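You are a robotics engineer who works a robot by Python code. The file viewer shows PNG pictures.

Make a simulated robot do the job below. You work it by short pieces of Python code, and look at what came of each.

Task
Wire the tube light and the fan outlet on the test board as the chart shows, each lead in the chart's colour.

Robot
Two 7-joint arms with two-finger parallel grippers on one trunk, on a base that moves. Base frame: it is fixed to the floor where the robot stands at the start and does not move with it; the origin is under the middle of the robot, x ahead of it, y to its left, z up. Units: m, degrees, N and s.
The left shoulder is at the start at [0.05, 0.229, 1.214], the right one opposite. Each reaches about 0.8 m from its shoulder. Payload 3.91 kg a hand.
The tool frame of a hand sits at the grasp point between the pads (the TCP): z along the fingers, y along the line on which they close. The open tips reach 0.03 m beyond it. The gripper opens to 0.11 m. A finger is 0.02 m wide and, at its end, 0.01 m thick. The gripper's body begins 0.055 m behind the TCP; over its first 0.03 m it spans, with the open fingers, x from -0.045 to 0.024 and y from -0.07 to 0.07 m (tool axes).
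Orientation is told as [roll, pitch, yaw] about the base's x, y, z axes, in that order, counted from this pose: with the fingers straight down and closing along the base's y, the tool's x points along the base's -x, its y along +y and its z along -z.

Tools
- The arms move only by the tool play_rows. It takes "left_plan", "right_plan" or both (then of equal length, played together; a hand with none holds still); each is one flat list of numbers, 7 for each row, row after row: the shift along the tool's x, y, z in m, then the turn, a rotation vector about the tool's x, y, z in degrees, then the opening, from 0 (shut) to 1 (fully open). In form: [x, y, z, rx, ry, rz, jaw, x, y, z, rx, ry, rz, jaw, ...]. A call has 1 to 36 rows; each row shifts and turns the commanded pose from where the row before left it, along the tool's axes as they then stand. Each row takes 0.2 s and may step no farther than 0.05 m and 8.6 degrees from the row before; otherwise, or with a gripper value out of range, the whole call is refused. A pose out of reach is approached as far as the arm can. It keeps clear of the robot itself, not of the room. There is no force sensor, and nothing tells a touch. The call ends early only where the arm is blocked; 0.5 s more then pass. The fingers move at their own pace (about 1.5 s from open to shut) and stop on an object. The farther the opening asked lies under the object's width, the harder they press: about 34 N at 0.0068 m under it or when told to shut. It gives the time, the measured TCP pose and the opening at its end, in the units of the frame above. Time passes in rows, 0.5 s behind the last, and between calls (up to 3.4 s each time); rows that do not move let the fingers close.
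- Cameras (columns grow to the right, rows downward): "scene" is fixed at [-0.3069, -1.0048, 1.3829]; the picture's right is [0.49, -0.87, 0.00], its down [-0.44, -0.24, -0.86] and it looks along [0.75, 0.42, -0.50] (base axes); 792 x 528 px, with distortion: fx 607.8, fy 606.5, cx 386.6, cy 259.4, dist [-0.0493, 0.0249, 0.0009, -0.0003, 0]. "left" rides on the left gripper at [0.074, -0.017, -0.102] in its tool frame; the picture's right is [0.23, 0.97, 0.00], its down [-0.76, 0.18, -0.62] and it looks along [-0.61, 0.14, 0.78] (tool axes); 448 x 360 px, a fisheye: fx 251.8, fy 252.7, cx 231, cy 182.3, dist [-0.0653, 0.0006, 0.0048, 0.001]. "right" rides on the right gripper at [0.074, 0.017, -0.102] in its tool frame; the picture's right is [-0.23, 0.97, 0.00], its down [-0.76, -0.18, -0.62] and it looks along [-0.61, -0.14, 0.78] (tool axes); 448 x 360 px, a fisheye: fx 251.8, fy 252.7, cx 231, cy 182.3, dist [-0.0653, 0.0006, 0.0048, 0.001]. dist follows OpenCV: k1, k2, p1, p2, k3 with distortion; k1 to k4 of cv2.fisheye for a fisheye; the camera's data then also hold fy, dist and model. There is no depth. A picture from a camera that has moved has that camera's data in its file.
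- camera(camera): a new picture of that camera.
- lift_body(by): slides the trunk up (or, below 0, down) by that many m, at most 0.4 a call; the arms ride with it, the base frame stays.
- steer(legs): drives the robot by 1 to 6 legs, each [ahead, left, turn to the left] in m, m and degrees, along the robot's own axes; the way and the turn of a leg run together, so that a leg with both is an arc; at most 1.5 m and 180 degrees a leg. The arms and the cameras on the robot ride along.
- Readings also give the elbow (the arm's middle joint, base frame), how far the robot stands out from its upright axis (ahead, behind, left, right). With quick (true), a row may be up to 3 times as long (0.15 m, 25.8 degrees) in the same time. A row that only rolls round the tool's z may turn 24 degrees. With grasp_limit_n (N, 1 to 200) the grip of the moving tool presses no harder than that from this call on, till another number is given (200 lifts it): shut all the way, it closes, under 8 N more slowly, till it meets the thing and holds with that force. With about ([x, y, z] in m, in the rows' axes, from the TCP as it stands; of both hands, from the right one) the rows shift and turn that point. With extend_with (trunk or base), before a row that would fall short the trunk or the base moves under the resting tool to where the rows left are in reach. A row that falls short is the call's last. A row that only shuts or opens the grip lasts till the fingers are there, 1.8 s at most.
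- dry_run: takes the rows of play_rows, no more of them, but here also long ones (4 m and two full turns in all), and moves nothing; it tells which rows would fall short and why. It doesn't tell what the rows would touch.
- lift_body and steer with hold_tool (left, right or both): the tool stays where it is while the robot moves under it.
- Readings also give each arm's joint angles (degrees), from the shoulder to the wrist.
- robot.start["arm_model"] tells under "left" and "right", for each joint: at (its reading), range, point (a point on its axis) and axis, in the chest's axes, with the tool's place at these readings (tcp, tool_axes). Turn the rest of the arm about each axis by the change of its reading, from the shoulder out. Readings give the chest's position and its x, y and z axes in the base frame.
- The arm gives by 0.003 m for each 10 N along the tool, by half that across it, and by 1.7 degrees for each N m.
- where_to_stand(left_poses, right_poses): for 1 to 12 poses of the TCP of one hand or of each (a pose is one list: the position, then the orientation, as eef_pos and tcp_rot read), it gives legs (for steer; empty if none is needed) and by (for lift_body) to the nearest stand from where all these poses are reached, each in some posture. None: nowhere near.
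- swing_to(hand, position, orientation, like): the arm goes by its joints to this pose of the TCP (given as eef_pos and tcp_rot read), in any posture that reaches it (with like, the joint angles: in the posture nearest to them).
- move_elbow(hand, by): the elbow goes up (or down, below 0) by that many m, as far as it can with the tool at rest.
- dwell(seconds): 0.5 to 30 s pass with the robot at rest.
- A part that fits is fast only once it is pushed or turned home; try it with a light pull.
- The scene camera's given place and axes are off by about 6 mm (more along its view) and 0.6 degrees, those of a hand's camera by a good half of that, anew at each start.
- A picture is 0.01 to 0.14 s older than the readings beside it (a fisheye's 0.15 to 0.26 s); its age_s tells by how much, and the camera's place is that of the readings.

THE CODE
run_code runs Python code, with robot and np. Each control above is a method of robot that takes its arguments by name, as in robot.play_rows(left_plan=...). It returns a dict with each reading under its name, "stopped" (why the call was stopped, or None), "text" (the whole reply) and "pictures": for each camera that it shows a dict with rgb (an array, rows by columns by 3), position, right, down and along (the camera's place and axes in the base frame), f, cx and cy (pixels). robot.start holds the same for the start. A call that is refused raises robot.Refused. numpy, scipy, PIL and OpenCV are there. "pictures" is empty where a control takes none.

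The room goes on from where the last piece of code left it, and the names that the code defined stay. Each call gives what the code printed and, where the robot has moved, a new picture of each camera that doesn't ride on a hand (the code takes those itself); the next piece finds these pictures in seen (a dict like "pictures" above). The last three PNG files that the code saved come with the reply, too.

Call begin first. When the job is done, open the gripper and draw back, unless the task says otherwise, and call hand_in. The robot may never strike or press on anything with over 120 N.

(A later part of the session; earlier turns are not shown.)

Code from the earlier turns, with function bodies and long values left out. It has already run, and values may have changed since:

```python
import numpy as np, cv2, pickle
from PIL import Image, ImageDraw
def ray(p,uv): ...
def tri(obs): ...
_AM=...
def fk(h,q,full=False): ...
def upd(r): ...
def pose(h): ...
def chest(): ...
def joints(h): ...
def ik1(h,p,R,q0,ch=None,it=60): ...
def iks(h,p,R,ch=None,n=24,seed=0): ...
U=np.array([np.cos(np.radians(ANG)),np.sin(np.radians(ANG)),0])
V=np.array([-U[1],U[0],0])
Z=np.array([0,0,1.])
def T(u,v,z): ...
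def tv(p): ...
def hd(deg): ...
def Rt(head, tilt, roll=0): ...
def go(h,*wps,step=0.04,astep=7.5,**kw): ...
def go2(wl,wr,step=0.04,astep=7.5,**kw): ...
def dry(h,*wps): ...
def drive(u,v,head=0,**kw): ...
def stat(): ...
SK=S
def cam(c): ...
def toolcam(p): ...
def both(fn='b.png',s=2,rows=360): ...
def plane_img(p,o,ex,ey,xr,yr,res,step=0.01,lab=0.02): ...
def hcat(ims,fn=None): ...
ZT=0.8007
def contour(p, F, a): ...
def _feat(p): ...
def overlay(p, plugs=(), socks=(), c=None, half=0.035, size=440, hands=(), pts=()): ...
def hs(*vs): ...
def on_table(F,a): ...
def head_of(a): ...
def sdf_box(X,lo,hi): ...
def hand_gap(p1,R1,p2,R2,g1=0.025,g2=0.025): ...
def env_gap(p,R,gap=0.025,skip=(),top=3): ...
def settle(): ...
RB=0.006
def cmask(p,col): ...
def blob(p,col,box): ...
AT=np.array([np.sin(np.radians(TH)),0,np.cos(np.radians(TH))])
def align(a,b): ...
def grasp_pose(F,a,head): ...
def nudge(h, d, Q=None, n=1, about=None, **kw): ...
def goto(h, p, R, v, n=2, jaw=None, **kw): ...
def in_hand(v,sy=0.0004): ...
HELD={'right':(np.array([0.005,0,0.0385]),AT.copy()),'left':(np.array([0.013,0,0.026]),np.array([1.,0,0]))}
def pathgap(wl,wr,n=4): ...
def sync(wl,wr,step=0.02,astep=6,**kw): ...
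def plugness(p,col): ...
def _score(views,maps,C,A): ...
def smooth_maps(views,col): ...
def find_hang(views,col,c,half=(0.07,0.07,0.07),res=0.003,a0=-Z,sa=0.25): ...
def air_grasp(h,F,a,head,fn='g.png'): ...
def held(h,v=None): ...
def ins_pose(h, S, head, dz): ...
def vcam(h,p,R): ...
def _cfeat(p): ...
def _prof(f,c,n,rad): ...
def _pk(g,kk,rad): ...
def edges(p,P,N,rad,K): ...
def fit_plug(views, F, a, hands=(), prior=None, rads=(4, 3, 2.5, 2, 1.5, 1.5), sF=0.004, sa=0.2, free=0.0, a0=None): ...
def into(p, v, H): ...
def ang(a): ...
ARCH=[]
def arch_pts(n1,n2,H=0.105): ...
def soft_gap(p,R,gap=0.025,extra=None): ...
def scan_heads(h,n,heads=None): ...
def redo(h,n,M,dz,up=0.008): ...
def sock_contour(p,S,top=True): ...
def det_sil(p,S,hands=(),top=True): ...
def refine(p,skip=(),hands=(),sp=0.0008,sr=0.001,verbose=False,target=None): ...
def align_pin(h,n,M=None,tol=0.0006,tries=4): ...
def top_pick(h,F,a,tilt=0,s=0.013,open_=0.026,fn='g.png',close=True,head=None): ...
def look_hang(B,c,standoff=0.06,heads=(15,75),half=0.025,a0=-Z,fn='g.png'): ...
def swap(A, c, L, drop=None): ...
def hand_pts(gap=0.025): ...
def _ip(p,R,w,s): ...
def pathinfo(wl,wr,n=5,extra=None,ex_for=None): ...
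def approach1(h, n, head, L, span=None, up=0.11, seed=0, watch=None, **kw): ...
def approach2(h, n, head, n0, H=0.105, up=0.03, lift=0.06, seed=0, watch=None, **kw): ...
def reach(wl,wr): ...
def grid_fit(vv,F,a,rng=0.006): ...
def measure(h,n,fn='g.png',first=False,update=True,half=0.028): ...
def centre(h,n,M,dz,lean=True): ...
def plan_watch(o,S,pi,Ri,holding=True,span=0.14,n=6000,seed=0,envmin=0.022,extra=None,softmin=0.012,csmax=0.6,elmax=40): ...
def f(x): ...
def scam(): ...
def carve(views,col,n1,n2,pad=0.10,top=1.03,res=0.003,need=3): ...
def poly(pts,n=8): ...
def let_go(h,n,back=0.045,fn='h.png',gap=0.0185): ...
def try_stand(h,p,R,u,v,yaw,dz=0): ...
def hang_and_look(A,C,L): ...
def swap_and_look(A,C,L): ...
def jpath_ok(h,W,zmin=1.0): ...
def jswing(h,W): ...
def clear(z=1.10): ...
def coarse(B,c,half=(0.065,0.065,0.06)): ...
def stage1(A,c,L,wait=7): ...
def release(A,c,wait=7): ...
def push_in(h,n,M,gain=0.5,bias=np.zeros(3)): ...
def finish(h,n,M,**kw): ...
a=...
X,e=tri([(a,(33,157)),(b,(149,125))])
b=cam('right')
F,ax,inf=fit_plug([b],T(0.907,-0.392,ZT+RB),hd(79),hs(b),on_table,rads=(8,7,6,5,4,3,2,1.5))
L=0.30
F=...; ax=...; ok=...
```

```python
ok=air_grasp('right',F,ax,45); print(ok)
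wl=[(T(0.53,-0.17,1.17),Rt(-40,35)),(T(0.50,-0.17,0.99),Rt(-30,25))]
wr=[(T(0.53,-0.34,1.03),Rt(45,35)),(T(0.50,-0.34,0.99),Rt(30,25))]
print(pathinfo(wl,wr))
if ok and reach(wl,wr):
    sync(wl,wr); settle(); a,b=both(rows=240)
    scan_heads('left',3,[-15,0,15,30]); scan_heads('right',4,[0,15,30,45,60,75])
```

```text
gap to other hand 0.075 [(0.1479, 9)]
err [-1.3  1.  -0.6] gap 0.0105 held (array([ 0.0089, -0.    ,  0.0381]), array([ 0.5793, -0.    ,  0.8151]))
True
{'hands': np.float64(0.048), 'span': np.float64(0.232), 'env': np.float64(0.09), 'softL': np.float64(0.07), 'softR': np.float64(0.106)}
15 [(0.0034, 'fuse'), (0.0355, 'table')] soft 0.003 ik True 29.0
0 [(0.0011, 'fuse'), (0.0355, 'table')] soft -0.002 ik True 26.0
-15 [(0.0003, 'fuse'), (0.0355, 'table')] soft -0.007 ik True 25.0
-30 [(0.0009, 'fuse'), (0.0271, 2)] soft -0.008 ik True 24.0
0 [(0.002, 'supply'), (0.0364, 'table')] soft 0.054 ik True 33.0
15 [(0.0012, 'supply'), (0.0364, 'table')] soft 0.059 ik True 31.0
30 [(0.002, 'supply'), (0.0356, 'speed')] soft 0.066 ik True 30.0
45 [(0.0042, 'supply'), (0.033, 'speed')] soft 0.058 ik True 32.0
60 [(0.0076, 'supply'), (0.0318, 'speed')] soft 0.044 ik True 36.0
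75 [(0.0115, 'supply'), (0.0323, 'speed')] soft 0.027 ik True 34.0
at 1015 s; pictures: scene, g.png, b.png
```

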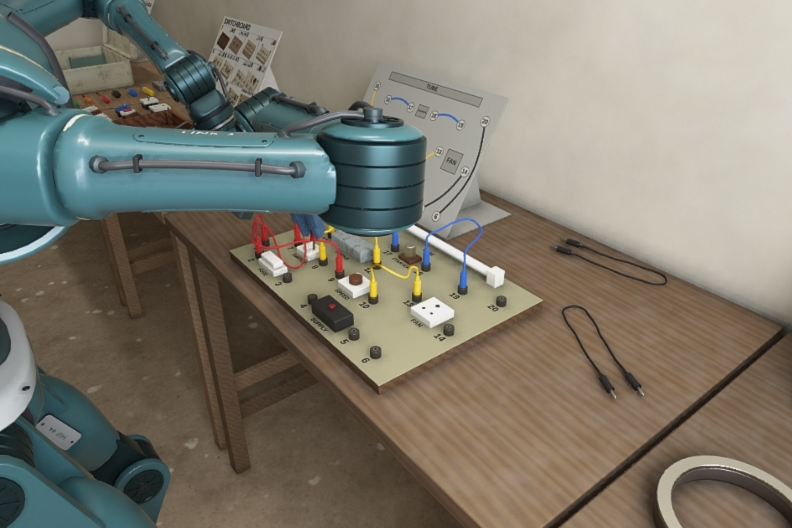

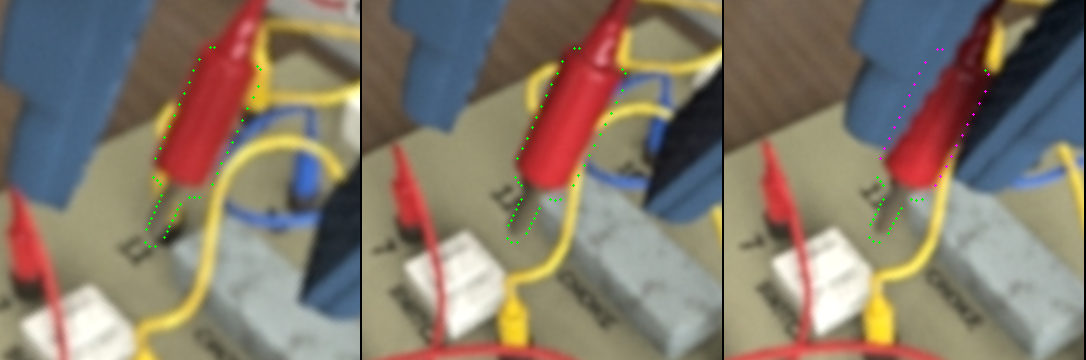

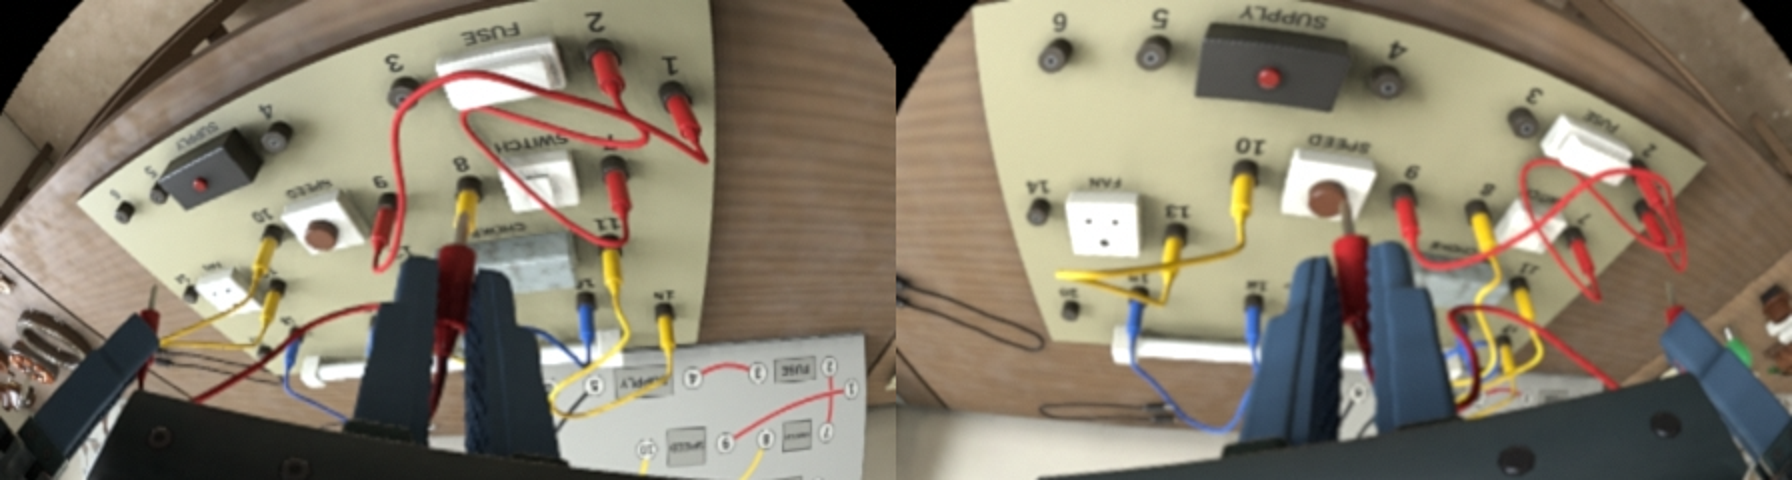

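```python
lib36=r'''
def curve3(a,pa,b,pb,s=2):
    pa=np.array(pa)/s-.25; pb=np.array(pb)/s-.25; Q=np.concatenate([np.linspace(x,y,12) for x,y in zip(pb[:-1],pb[1:])]); Db=ray(b,Q); out=[]
    for k,uv in enumerate(pa):
        d=ray(a,uv); n=np.cross(d,Db); n/=np.linalg.norm(n,axis=1)[:,None]; e=np.abs(n@(b['position']-a['position']))+0.004*np.abs(np.arange(len(Q))/len(Q)-k/(len(pa)-1))*3
        j=e.argmin(); out.append(tri([(a,uv),(b,Q[j])])[0])
    return np.array(out)
'''
open('lib.py','a').write(lib36); exec(lib36)
Cv=curve3(a,[(383,265),(400,215),(396,160),(405,110),(430,85),(465,74),(520,85),(580,100),(640,125),(700,158)],b,[(520,250),(545,267),(590,255),(630,235),(670,205),(700,178),(735,170),(765,185),(778,220),(786,265)])
print(tv(Cv).round(3))
```

```text
[[ 0.592 -0.256  0.878]
 [ 0.546 -0.223  0.889]
 [ 0.514 -0.211  0.887]
 [ 0.491 -0.198  0.885]
 [ 0.486 -0.186  0.88 ]
 [ 0.491 -0.174  0.869]
 [ 0.512 -0.156  0.847]
 [ 0.503 -0.13   0.884]
 [ 0.518 -0.107  0.883]
 [ 0.536 -0.081  0.884]]
at 1015 s; pictures: none, as the robot has not moved
```

```python
ARCH[-1]=np.concatenate([np.linspace(x,y,6) for x,y in zip(Cv[:-1],Cv[1:])])
HELD['right']=(HELD['right'][0]-AT*0.0025,HELD['right'][1])
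pi,Ri=ins_pose('left',SK[3],12,0.013)
pw,Rw=plan_watch('right',SK[3],pi,Ri,True,0.19,softmin=0.02)
off=-V*0.04-U*0.012
wl=[(pi+off+Z*0.08,Ri),(pi+off+Z*0.004,Ri),(pi,Ri)]
wr=[(pw+off+Z*0.08,Rw),(pw+off+Z*0.02,Rw),(pw,Rw)]
g=pathinfo(wl,wr); print(g)
if g['hands']>0.02 and g['env']>0.004 and reach(wl,wr):
    sync(wl,wr); settle(); M=align_pin('left',3); print(joints('left'),joints('right'))
```

```text
watch [ 0.547 -0.362  0.917] head 46 tilt 42 D 0.254 el 27 cos 0.57
{'hands': np.float64(0.027), 'span': np.float64(0.156), 'env': np.float64(0.023), 'softL': np.float64(-0.005), 'softR': np.float64(0.026)}
tip [ 0.32 -1.12 11.94] lean [-0.3  0.2] n [12, 6] [6, 2] 0.28 sock [0.11, 0.06] [0.03] held [ 7.9 -0.4 37.2] 34.9
tip [-1.46  1.02  6.92] lean [-0.8  0.2] n [9, 16] [4, 12] 0.2 sock [0.14, 0.12] [0.07] held [ 8.  -0.4 36.8] 35.3
tip [ 0.2  -0.19  3.95] lean [-0.9  0.5] n [16, 18] [10, 14] 0.23 sock [0.17, 0.17] [0.06] held [ 8.1 -0.4 36.8] 35.3
[  89.1   12.8 -122.9  111.3   44.1  -78.3  127.1] [ 73.1  47.2 -99.5 112.7  46.2 -37.4  36.5]
at 1021 s; pictures: scene, a.png
```

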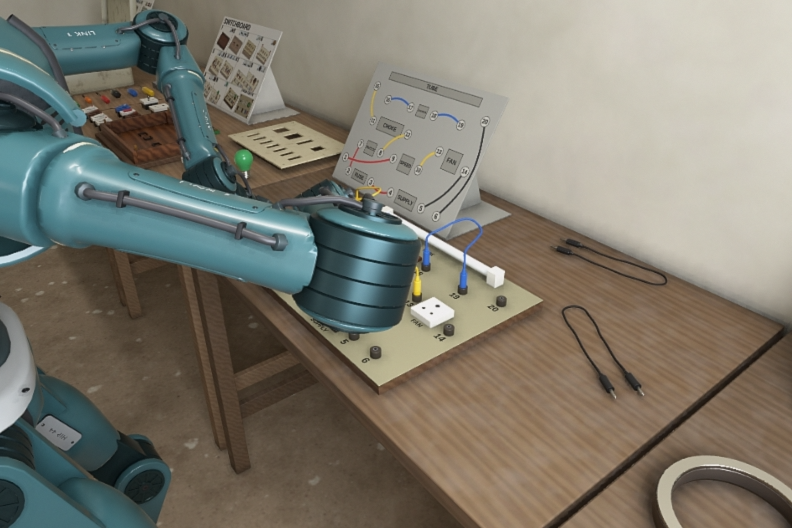

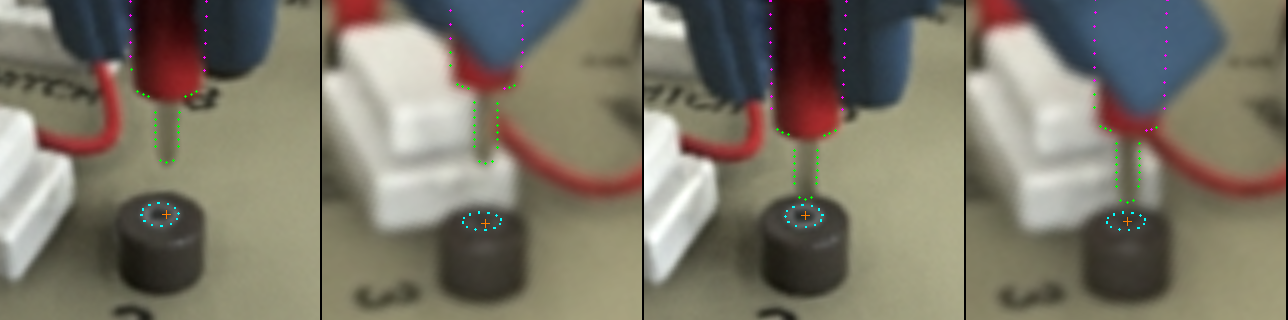

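```python
if finish('left',3,M):
    scan_heads('right',4,[45,60,75])
    if approach2('right',4,68,3,softmin=0.02): M=align_pin('right',4); print(joints('left'),joints('right'))
```

```text
tip [ 0.21  0.32 -4.11] lean [-0.8  0.5] n [14, 11] [8, 7] 0.19 sock [0.07] [0.09] held [ 7.8 -0.2 37.3] 35.3
tip [ -0.2    0.09 -16.23] lean [-0.3  0.2] n [6, 6] [0, 2] 0.16 sock [0.1] [0.08] held [ 8.4 -0.3 37.2] 35.4
tip [  0.25   0.01 -16.35] lean [-0.3  0.2] n [6, 4] [0, 0] 0.12 sock [0.08] [0.03] held [ 8.2 -0.4 37.4] 35.2
lag mm 6.2
tip [ -0.36   0.12 -16.3 ] lean [-0.9  0.2] n [6, 6] [0, 2] 0.11 sock None [0.03] held [ 8.5 -0.1 37.2] 35.4
seated 3 [ 0.3 -0.2 -0.7] [-0.   0.5] [30, 32]
done 3
45 [(0.0042, 'supply'), (0.0328, 'speed')] soft 0.057 ik True 32.0
60 [(0.0077, 'supply'), (0.0317, 'speed')] soft 0.043 ik True 36.0
75 [(0.009, 'supply'), (0.0322, 'speed')] soft 0.027 ik True 30.0
watch [ 0.454 -0.253  0.91 ] head -47 tilt 50 D 0.229 el 23 cos 0.19
{'hands': np.float64(0.025), 'span': np.float64(0.153), 'env': np.float64(0.02), 'softL': np.float64(0.022), 'softR': np.float64(0.027)}
tip [ 2.18  2.12 10.67] lean [-0.4 -1.9] n [9, 28] [4, 10] 0.34 sock [0.08] [0.11] held [ 6.2 -0.4 39. ] 37.4
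tip [-1.42 -0.19  7.25] lean [-0.3 -0.6] n [13, 27] [8, 10] 0.27 sock [0.3, 0.26] [0.09] held [ 6.3 -0.3 38.5] 38.0
tip [ 0.37 -0.13  3.21] lean [-0.1 -0.4] n [9, 30] [4, 14] 0.24 sock [0.05] [0.11] held [ 6.2 -0.4 38.3] 38.0
[  87.    32.1 -128.4  127.3    0.2  -47.7   95. ] [  77.    40.5 -108.   108.1   66.5  -31.3    7.4]
at 1038 s; pictures: scene, g.png, a.png
```

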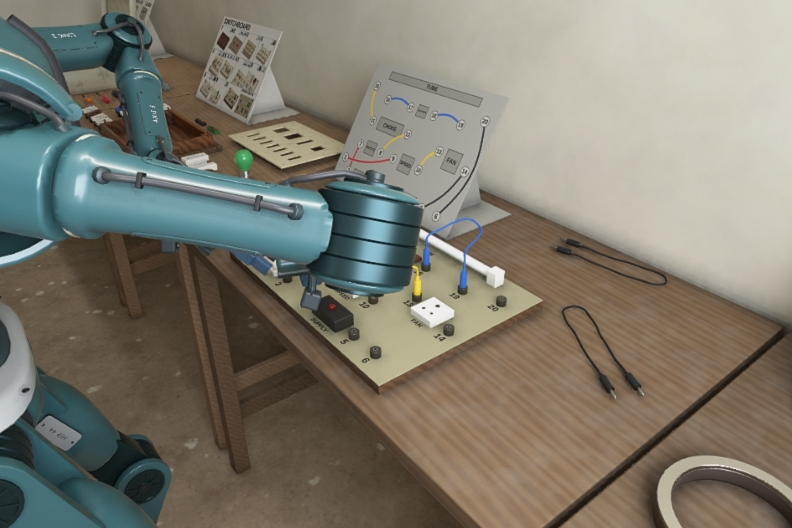

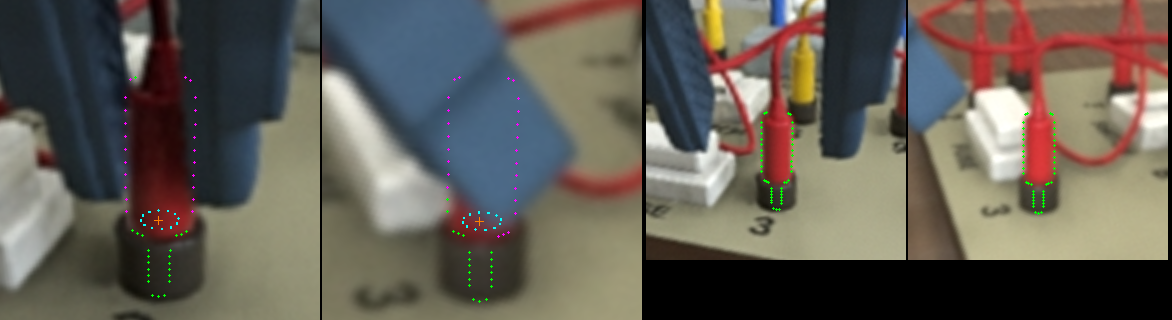

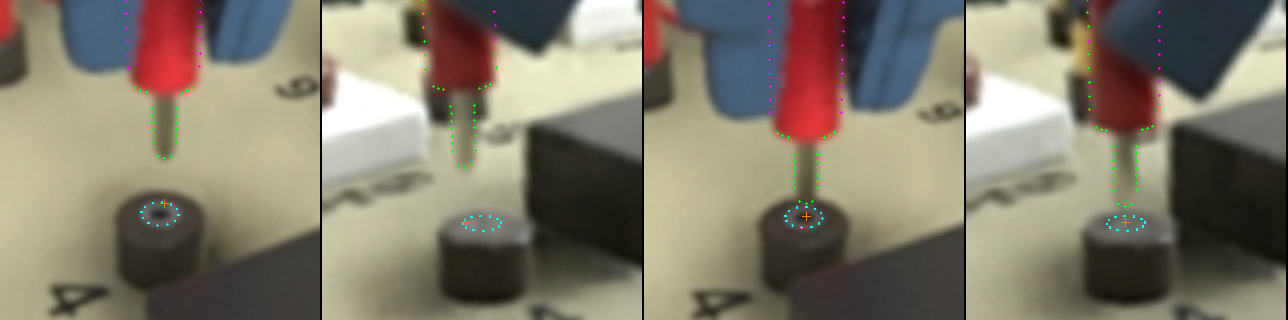

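```python
if finish('right',4,M):
    clear(); print(joints('left'),joints('right'))
    drive(0.12,-0.42,0)
    go2([(T(0.53,-0.32,1.05),Rt(-25,15))],[(T(0.55,-0.58,1.05),Rt(25,15))]); a,b=both(rows=240)
```

```text
tip [-0.23 -0.26 -3.4 ] lean [-0.2 -0.2] n [5, 26] [0, 10] 0.27 sock None [0.17] held [ 6.2 -0.2 38.6] 37.7
tip [ -0.42  -0.65 -16.28] lean [-0.6 -0.9] n [6, 18] [0, 0] 0.27 sock None [0.12] held [ 6.7 -0.4 39.1] 38.7
tip [ -0.39  -1.02 -16.15] lean [-0.5 -1. ] n [8, 17] [2, 0] 0.24 sock None [0.15] held [ 6.8 -0.4 38.7] 38.9
lag mm 6.2
tip [ -0.51  -0.87 -16.24] lean [-0.6 -0.8] n [6, 17] [0, 0] 0.21 sock None [0.13] held [ 6.8 -0.3 38.8] 38.6
seated 4 [-0.1 -0.6 -0.9] [-0.5 -0.9] [30, 30]
done 4
[ 128.5   52.5 -124.7  123.7   87.3  -51.9   42. ] [107.   54.2 -99.4 122.5  81.7 -64.7  41. ]
at 1055 s; pictures: scene, g.png, b.png
```

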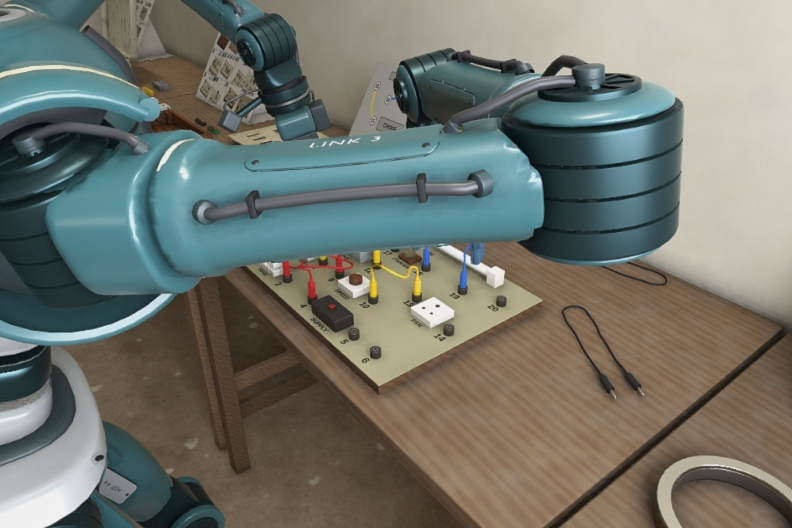

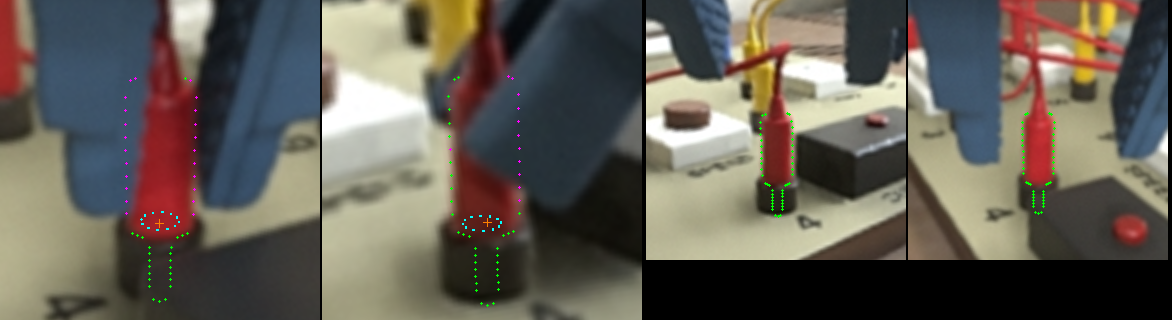

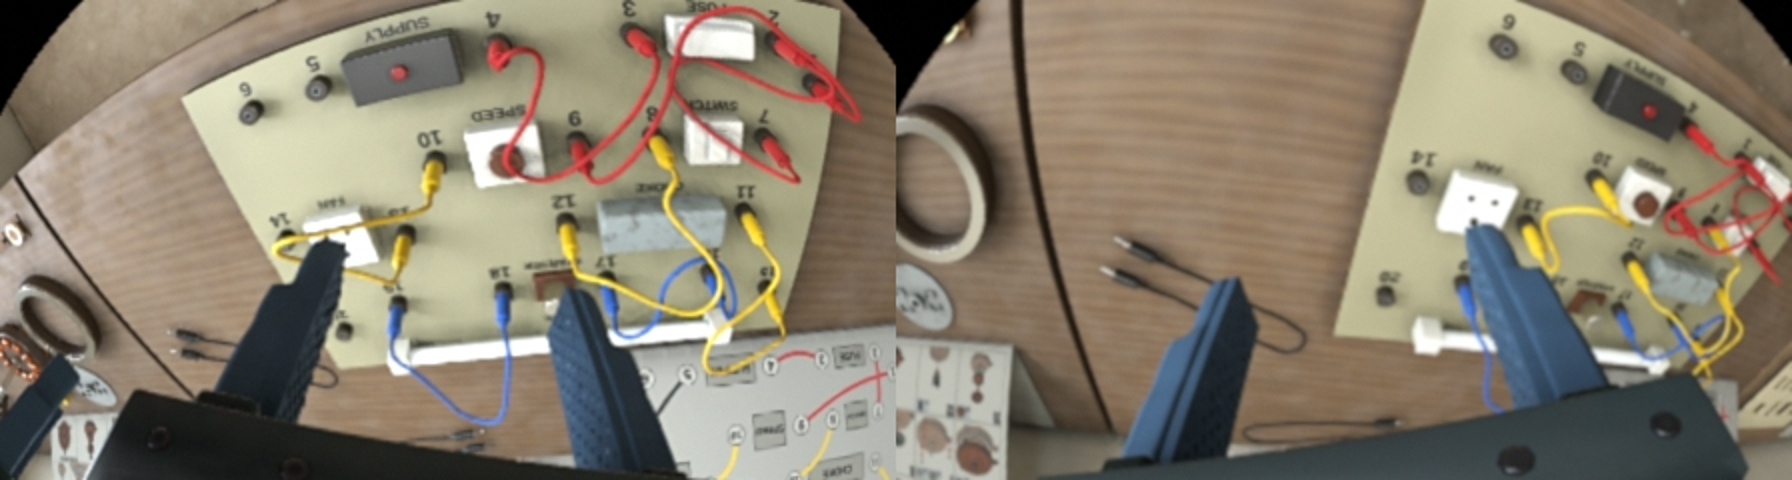

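```python
ARCH.append(poly([(0.515,-0.22,0.865),(0.53,-0.225,0.89),(0.57,-0.27,0.90),(0.565,-0.31,0.89),(0.52,-0.29,0.895),(0.516,-0.305,0.865)]))
COL='black'
go2([(T(0.56,-0.24,1.16),Rt(-20,30))],[(T(0.58,-0.62,1.16),Rt(-20,15))])
drive(0.15,-0.37,55); drive(0.215,-0.37,55)
upd(robot.lift_body(by=-0.06)); stat()
print(dry('right',(T(0.85,-0.50,1.10),Rt(-40,0)),(T(0.99,-0.46,1.0),Rt(-78,0)),(T(1.0,-0.433,0.832),Rt(-78,0))))
```

```text
left uvz [0.3083 0.0989 1.1007] z [ 0.4   0.3  -0.87] x [-0.7  -0.52 -0.5 ] gap 0.0665 q [ 137.   54. -122.  124.   94.  -62.   49.] elb [-0.07  0.05  1.29]
right uvz [ 0.6329 -0.0935  1.0992] z [ 0.2   0.15 -0.97] x [-0.77 -0.58 -0.26] gap 0.0665 q [ 117.   44. -100.  107.   97.  -91.   81.] elb [ 0.72 -0.4   1.26]
base [ 0.2157 -0.3681 55.7   ] chest z 1.1551 out [0.497, 0.295, 0.537, 0.494] t 1063.2
every row is in reach
at 1063 s; pictures: scene
```

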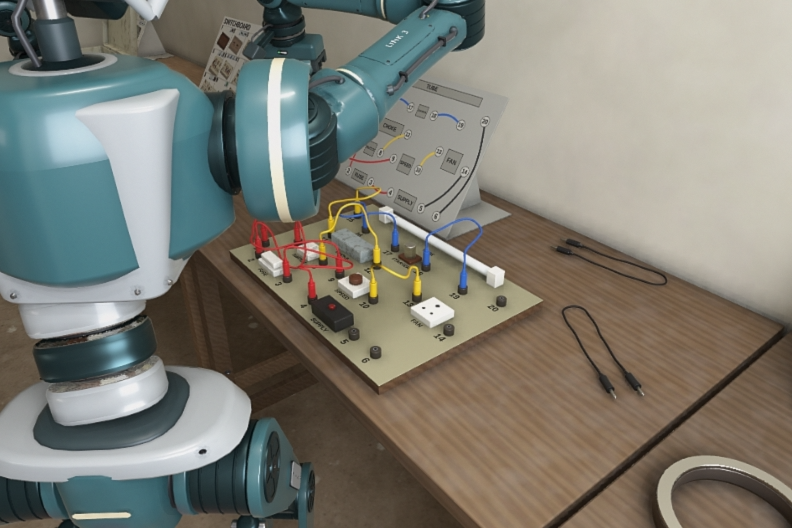

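```python
go('right',(T(0.72,-0.36,1.12),Rt(0,10),0.5),(T(0.85,-0.50,1.10),Rt(-40,0)),(T(0.985,-0.46,1.0),Rt(-78,0)),(T(0.99,-0.45,0.92),Rt(-78,0)),step=0.03); settle(); b=cam('right'); stat()
F,ax,inf=fit_plug([b],T(0.9975,-0.42,ZT+RB),hd(102),hs(b),on_table,rads=(5,4,3,2,1.5)); print(tv(F),head_of(ax),inf)
hcat([plane_img(b,T(0,0,ZT+RB),-V,U,(0.36,0.64),(0.92,1.12),0.0005,0.02,0.04),overlay(b,[(F,ax)],size=400)],'g.png');
```

```text
time: 1068.5
left_eef_pos: [0.3221, -0.0326, 1.1026]
left_tcp_rot: [0.2, -30.1, 12.9]
left_finger_gap: 0.0665
left_joint angles: [136.6, 53.9, -122.0, 124.5, 92.7, -61.3, 49.5]
left_elbow: [-0.0404, 0.0747, 1.2959]
right_eef_pos: [0.5177, -0.6019, 1.1235]
right_tcp_rot: [0.0, -10.0, -21.5]
right_finger_gap: 0.0553
right_joint angles: [143.2, 89.1, -111.1, 126.4, 99.9, -115.4, 90.7]
right_elbow: [0.3943, -0.8431, 1.1768]
right hand out of reach, approached as far as the arm can: row 10 (row 10: joint 1, 6 at its end (1 is at the shoulder); short by 0.016 m and 2.0 degrees)
right joints allow a 
left uvz [0.3091 0.099  1.0997] z [ 0.4   0.3  -0.87] x [-0.7  -0.52 -0.5 ] gap 0.0665 q [ 136.   54. -122.  125.   92.  -61.   50.] elb [-0.07  0.05  1.3 ]
right uvz [ 0.7135 -0.3453  1.1213] z [ 0.17  0.01 -0.99] x [-0.98 -0.04 -0.17] gap 0.0553 q [ 143.   89. -111.  126.  100. -115.   91.] elb [ 0.7  -0.62  1.17]
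base [ 0.2157 -0.3681 55.7   ] chest z 1.1634 out [0.478, 0.295, 0.538, 0.601] t 1069.0
[ 0.9991 -0.4238  0.8067] 99.0921847511093 {'n': [43], 'npin': [18], 'sd': array([0.53, 0.59, 0.44]), 'sa': 1.7, 'rms': 0.18}
at 1069 s; pictures: scene, g.png
```

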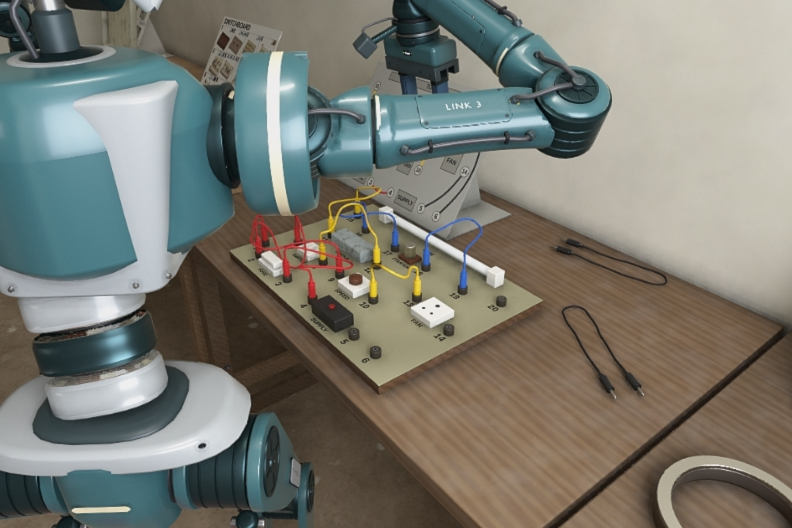

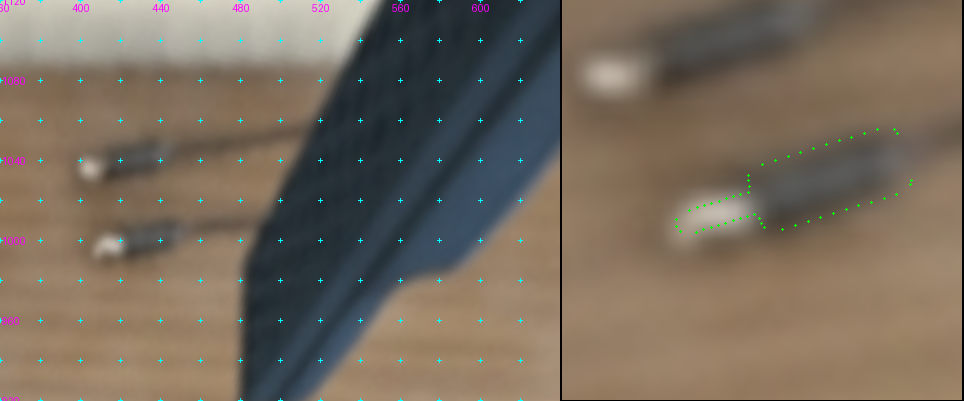

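```python
w=[(T(0.82,-0.42,1.09),Rt(0,15)),(T(0.92,-0.48,1.04),Rt(-40,0)),(T(0.985,-0.46,0.98),Rt(-78,0)),(T(0.99,-0.45,0.92),Rt(-78,0))]
t=dry('right',*w); print(t[:300])
if 'every' in t:
    go('right',*w,step=0.03); settle(); b=cam('right'); stat()
    F,ax,inf=fit_plug([b],T(0.9975,-0.42,ZT+RB),hd(102),hs(b),on_table,rads=(5,4,3,2,1.5)); print(tv(F),head_of(ax),inf)
    hcat([plane_img(b,T(0,0,ZT+RB),-V,U,(0.36,0.64),(0.92,1.12),0.0005,0.02,0.04),overlay(b,[(F,ax)],size=400)],'g.png')
```

```text
right hand would fall short: row 1 (row 1: joint 6 at its end (1 is at the shoulder); short by 0.133 m and 6.0 degrees; another posture of the arm reaches the last pose; with extend_with the robot looks for a place from which the rows are in reach)
at 1069 s; pictures: scene
```

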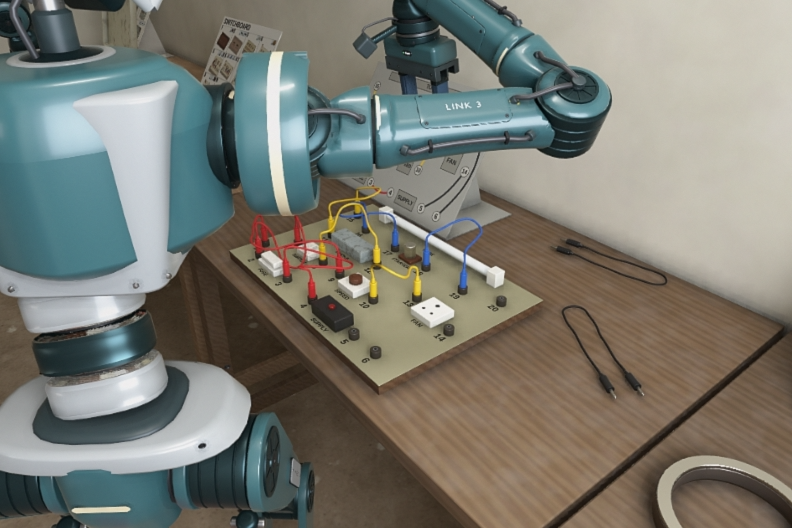

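```python
stat()
import inspect
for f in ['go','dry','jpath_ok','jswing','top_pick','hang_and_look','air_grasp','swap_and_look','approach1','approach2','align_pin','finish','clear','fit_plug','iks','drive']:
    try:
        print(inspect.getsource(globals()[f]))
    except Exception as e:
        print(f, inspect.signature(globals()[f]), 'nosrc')
```

```text
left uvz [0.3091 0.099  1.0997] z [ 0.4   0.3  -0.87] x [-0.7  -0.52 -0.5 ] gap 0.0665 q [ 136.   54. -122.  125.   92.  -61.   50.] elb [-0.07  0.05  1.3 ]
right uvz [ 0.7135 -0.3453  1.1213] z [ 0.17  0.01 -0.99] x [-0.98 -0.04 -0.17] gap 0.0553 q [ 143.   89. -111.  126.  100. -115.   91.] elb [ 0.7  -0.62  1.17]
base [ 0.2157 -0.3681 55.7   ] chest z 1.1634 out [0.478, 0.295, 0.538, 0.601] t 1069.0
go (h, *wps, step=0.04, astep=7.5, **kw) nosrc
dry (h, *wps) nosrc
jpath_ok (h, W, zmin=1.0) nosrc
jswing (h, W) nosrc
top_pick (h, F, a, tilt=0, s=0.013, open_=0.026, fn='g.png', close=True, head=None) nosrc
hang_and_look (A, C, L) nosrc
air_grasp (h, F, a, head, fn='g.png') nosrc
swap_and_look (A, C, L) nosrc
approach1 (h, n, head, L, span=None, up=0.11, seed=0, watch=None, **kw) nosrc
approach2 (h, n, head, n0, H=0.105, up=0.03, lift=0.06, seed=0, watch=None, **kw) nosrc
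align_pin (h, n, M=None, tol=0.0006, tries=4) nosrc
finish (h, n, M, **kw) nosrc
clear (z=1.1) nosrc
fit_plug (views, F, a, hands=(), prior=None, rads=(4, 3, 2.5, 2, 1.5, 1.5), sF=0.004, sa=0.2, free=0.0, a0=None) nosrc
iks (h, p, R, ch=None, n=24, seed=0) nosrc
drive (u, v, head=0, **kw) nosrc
at 1069 s; pictures: none, as the robot has not moved
```

```python
import os
s=open('lib.py').read()
i=s.find('def iks'); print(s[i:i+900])
i=s.find('def ik1'); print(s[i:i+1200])
i=s.rfind('def hang_and_look'); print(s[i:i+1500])
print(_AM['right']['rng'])
for tgt in [(T(0.97,-0.46,1.05),Rt(-78,0)),(T(0.99,-0.45,0.92),Rt(-78,0)),(T(1.0,-0.433,0.832),Rt(-78,0))]:
    print(iks('right',*tgt))
```

```text
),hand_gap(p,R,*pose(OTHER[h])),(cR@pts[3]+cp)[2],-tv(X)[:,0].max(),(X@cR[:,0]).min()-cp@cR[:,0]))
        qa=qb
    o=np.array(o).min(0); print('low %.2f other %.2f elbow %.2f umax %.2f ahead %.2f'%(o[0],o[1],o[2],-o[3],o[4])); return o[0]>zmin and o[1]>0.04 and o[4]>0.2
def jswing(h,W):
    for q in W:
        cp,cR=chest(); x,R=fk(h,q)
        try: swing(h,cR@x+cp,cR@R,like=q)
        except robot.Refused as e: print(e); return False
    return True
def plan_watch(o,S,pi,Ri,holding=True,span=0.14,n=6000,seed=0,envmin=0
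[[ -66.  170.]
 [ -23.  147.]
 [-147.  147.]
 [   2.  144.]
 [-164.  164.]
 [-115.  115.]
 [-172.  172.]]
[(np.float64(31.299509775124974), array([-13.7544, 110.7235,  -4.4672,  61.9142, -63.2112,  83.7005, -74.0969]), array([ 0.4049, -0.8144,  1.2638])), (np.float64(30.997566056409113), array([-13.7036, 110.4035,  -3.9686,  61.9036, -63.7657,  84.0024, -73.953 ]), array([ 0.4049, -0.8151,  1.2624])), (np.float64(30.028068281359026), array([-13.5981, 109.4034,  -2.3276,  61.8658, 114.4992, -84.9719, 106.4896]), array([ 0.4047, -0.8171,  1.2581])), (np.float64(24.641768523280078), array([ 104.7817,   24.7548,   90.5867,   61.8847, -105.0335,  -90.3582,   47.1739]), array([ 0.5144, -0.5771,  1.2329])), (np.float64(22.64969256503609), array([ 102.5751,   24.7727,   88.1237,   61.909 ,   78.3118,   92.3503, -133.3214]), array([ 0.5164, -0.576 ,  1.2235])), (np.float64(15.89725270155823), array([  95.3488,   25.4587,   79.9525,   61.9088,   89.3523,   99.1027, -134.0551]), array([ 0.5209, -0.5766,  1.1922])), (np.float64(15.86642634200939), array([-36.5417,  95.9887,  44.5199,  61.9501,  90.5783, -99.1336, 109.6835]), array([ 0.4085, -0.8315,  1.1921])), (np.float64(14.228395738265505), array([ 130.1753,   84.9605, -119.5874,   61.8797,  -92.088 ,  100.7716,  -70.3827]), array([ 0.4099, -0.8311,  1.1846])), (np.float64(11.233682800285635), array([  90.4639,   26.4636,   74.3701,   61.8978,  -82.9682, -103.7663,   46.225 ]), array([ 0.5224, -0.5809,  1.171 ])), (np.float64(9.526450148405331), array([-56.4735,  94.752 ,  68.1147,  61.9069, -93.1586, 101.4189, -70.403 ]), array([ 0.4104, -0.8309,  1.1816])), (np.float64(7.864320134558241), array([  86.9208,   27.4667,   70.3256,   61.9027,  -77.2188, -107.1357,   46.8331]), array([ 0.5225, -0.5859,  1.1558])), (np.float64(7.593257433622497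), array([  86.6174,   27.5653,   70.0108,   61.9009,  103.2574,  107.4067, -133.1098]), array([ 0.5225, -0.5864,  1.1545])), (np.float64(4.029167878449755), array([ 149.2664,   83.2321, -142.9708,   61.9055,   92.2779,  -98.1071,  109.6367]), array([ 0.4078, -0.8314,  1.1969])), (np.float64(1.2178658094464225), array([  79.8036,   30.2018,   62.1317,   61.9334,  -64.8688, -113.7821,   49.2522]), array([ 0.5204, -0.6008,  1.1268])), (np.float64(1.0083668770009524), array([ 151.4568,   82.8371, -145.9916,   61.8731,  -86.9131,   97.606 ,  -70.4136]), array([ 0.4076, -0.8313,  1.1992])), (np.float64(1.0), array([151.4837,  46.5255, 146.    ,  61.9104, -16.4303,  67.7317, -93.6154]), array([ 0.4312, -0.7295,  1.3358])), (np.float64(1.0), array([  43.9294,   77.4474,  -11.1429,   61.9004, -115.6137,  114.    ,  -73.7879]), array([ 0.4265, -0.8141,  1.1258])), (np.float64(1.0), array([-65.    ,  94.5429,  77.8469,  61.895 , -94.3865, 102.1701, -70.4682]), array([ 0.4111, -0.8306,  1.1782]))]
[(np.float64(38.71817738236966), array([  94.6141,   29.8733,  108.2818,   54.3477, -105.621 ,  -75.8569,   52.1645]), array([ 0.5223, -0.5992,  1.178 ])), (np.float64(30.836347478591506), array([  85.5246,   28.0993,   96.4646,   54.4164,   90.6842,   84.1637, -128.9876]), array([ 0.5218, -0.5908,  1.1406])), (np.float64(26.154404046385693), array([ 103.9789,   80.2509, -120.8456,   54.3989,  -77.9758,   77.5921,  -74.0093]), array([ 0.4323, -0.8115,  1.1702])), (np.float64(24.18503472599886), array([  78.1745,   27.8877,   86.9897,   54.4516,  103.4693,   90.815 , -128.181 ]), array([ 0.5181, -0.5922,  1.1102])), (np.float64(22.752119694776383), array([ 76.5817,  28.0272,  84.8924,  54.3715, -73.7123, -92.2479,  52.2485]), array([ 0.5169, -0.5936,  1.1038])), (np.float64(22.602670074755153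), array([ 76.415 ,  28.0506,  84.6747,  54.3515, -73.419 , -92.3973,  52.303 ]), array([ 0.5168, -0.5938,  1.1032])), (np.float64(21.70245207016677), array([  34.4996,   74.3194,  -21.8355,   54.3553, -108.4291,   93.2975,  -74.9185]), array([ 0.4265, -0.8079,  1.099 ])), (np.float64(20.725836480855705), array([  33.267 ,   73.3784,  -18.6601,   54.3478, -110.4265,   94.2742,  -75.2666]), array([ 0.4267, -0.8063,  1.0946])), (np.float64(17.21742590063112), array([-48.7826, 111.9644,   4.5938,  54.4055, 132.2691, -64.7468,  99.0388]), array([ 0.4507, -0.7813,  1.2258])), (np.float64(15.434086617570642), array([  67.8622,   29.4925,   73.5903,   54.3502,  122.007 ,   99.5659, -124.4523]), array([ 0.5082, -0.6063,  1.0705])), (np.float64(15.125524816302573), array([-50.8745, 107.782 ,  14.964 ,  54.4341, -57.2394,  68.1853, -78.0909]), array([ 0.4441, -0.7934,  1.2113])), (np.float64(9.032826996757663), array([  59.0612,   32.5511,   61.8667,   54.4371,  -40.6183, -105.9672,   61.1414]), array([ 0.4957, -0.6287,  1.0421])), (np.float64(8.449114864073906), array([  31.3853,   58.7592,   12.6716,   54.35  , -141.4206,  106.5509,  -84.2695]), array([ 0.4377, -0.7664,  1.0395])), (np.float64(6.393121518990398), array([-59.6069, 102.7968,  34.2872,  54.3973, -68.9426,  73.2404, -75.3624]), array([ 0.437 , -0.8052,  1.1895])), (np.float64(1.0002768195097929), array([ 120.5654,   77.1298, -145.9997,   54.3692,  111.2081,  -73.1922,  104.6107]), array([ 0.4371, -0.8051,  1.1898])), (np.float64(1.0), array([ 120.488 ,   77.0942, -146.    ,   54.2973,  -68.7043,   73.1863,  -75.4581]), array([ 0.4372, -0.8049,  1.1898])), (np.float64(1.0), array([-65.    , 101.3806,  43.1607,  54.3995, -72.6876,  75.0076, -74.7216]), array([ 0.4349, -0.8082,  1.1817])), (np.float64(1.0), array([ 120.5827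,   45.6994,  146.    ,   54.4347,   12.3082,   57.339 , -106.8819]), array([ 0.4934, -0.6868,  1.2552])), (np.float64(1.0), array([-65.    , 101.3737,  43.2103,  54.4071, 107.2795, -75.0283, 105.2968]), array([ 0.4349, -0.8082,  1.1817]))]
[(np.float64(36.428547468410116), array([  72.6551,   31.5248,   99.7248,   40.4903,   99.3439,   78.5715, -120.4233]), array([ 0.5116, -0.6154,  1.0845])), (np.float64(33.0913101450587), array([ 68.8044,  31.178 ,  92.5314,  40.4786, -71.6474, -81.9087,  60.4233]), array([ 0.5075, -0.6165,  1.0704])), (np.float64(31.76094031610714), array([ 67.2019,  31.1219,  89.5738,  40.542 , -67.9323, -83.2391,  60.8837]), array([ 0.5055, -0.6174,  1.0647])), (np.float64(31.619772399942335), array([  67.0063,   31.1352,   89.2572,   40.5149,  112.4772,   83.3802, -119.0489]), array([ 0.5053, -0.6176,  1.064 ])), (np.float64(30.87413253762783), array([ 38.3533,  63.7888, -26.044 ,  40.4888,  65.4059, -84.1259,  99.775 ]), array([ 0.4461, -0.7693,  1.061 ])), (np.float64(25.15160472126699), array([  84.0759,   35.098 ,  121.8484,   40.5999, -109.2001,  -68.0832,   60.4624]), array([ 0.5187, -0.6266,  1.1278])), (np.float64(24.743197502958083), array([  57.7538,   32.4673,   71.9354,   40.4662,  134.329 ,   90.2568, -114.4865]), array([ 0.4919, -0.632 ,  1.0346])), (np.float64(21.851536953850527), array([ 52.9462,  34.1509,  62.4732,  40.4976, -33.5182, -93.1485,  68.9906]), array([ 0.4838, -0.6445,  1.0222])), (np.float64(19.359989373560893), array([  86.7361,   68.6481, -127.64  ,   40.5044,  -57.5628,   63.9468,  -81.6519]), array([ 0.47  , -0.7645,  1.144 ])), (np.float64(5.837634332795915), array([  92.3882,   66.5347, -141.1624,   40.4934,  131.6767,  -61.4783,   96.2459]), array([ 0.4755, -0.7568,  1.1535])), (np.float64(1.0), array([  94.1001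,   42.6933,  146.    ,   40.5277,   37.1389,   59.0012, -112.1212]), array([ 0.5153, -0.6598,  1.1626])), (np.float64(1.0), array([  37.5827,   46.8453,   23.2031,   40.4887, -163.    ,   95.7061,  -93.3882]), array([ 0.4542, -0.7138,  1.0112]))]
at 1069 s; pictures: none, as the robot has not moved
```

```python
q,e,el=ik1('right',T(0.96,-0.47,1.03),Rt(-78,0),np.array([115,83,-120,60,95,-90,108.]))
print(q,e,el)
qa=joints('right'); cp,cR=chest()
for t in np.linspace(0,1,7):
    x,R=fk('right',qa+(q-qa)*t); p=cR@x+cp; R=cR@R
    print(tv(p).round(3),tv(R[:,2]).round(2),round(head_of(-R[:,0])),env_gap(p,R,0.055,top=2),round(soft_gap(p,R,0.055,None),3))
print(jpath_ok('right',[q],zmin=0.98))
```

```text
[ 125.7166   89.2964 -114.9977   66.7963   86.1066  -99.9693  110.8566] 0.00015972077174759145 [ 0.3963 -0.8426  1.1693]
[ 0.715 -0.346  1.122] [ 0.17  0.01 -0.98] 2 [(0.1758, 'chart3'), (0.1773, 'chart2')] 0.122
[ 0.758 -0.342  1.118] [ 0.11  0.03 -0.99] -11 [(0.1313, 'chart3'), (0.1388, 'chart2')] 0.116
[ 0.803 -0.348  1.108] [ 0.06  0.04 -1.  ] -24 [(0.0835, 'chart3'), (0.1088, 'chart2')] 0.116
[ 0.848 -0.363  1.093] [ 0.03  0.05 -1.  ] -37 [(0.0632, 'chart3'), (0.0957, 'chart2')] 0.125
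[ 0.89  -0.389  1.074] [ 0.01  0.05 -1.  ] -51 [(0.0731, 'chart3'), (0.11, 'chart2')] 0.144
[ 0.928 -0.424  1.052] [ 0.    0.03 -1.  ] -64 [(0.0703, 'chart3'), (0.0974, 'wall')] 0.17
[ 0.96 -0.47  1.03] [ 0.  0. -1.] -78 [(0.0663, 'wall'), (0.107, 'chart3')] 0.201
low 1.00 other 0.45 elbow 1.17 umax 1.03 ahead 0.24
True
at 1069 s; pictures: none, as the robot has not moved
```

```python
qm=qa+(q-qa)*0.5
print(jswing('right',[qm,q])); stat()
v=cam('right'); Image.fromarray(v['rgb']).resize((896,720),Image.BICUBIC).save('b.png')
```

```text
True
left uvz [0.3091 0.0991 1.0998] z [ 0.4   0.3  -0.87] x [-0.7  -0.52 -0.5 ] gap 0.0665 q [ 136.   54. -122.  125.   92.  -61.   50.] elb [-0.07  0.05  1.3 ]
right uvz [ 0.959  -0.4702  1.0308] z [-0. -0. -1.] x [-0.21  0.98  0.  ] gap 0.0553 q [ 124.   89. -113.   66.   86. -100.  111.] elb [ 0.7  -0.61  1.17]
base [ 0.2157 -0.3681 55.7   ] chest z 1.1634 out [0.478, 0.295, 0.538, 0.729] t 1072.0
at 1072 s; pictures: scene, b.png
```

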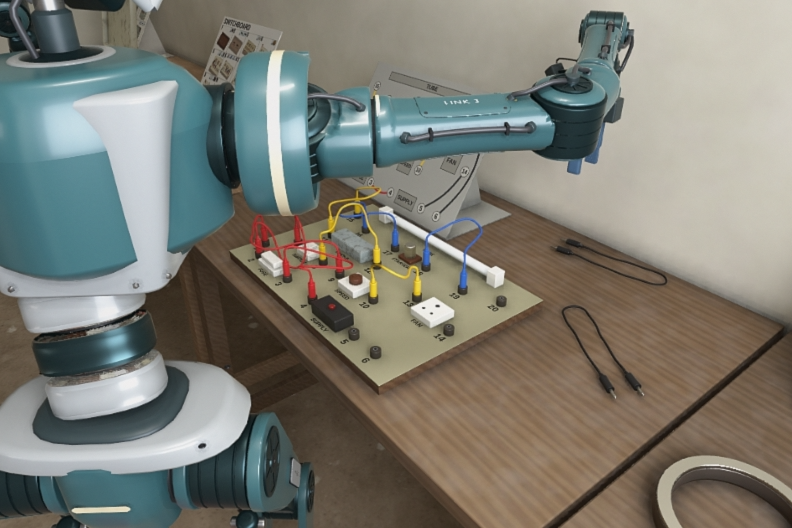

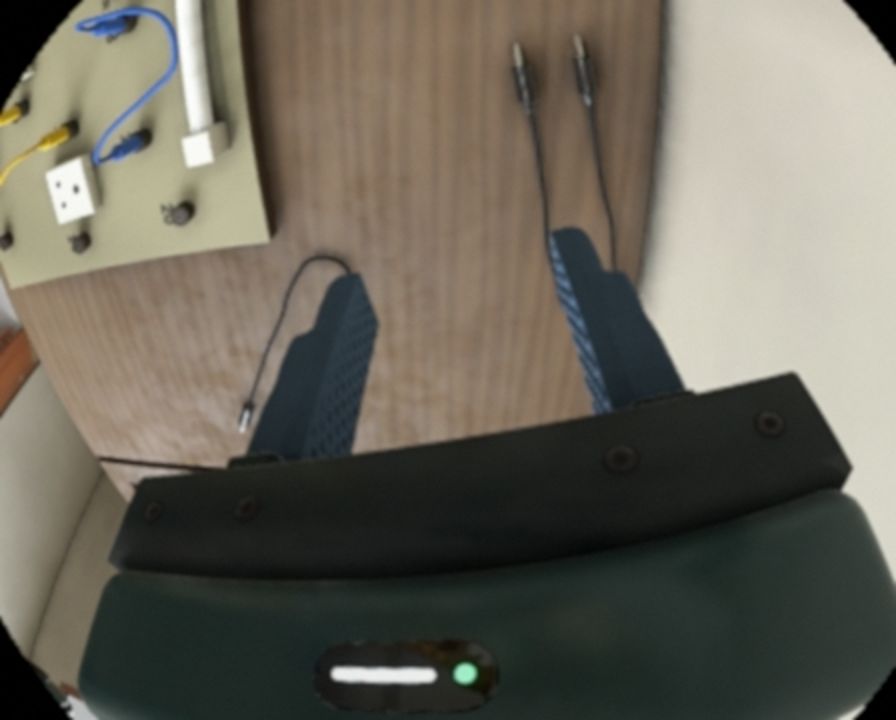

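```python
im=plane_img(v,T(0,0,ZT+0.003),U,V,(0.9,1.15),(-0.56,-0.36),0.0003,0.01,0.02); im.save('g.png')
F,ax,inf=fit_plug([v],T(0.9985,-0.422,ZT+RB),hd(101),hs(v),on_table,rads=(5,4,3,2,1.5)); print(tv(F),head_of(ax),inf)
overlay(v,[(F,ax)],hands=hs(v),half=0.05).save('a.png')
```

```text
[ 0.9969 -0.4206  0.8067] 99.86928101622202 {'n': [38], 'npin': [18], 'sd': array([0.17, 0.32, 0.44]), 'sa': 1.15, 'rms': 0.17}
at 1072 s; pictures: g.png, a.png
```

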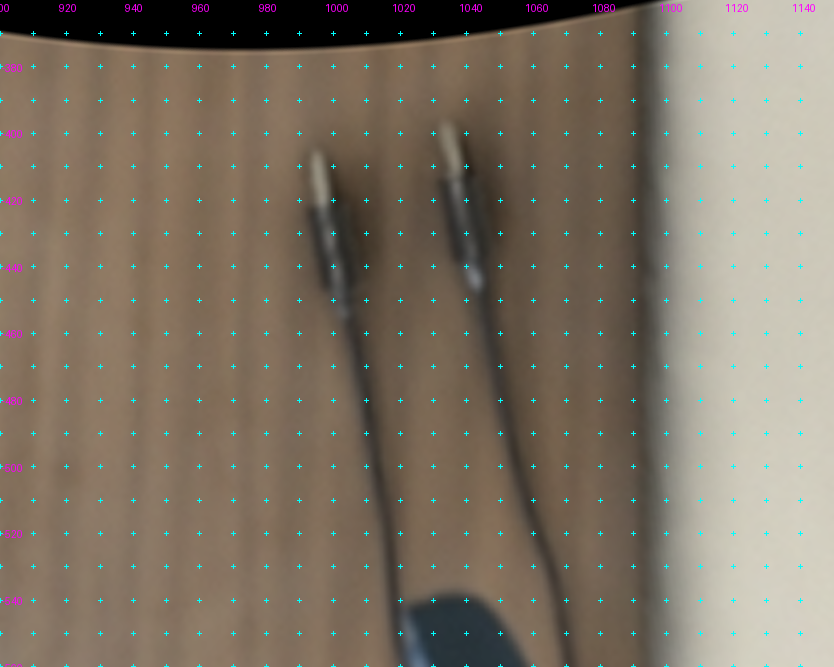

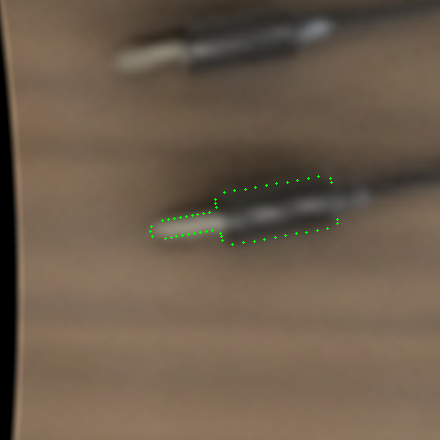

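```python
print(dry('right',(T(0.99,-0.445,0.92),Rt(-80,0)),(T(1.0,-0.433,0.832),Rt(-80,0)))[:300])
go('right',(T(0.99,-0.445,0.92),Rt(-80,0),0.026/0.11),step=0.03); settle()
v=cam('right'); F,ax,inf=fit_plug([v],F,ax,hs(v),on_table,rads=(5,4,3,2,1.5)); print(tv(F),head_of(ax),inf)
overlay(v,[(F,ax)],hands=hs(v),half=0.05).save('a.png'); Image.fromarray(v['rgb']).resize((896,720),Image.BICUBIC).save('b.png'); stat()
```

```text
every row is in reach
[ 0.9978 -0.42    0.8067] 102.27581806005753 {'n': [31], 'npin': [18], 'sd': array([0.14, 0.34, 0.44]), 'sa': 1.14, 'rms': 0.23}
left uvz [0.3091 0.0991 1.0998] z [ 0.4   0.3  -0.87] x [-0.7  -0.52 -0.5 ] gap 0.0665 q [ 137.   54. -122.  124.   94.  -62.   49.] elb [-0.07  0.05  1.29]
right uvz [ 0.992  -0.4466  0.921 ] z [ 0.01  0.   -1.  ] x [-0.17  0.98  0.  ] gap 0.0262 q [ 106.   80. -122.   54.  102.  -79.  108.] elb [ 0.72 -0.57  1.16]
base [ 0.2157 -0.3681 55.7   ] chest z 1.1529 out [0.478, 0.295, 0.537, 0.742] t 1073.8
at 1074 s; pictures: scene, a.png, b.png
```

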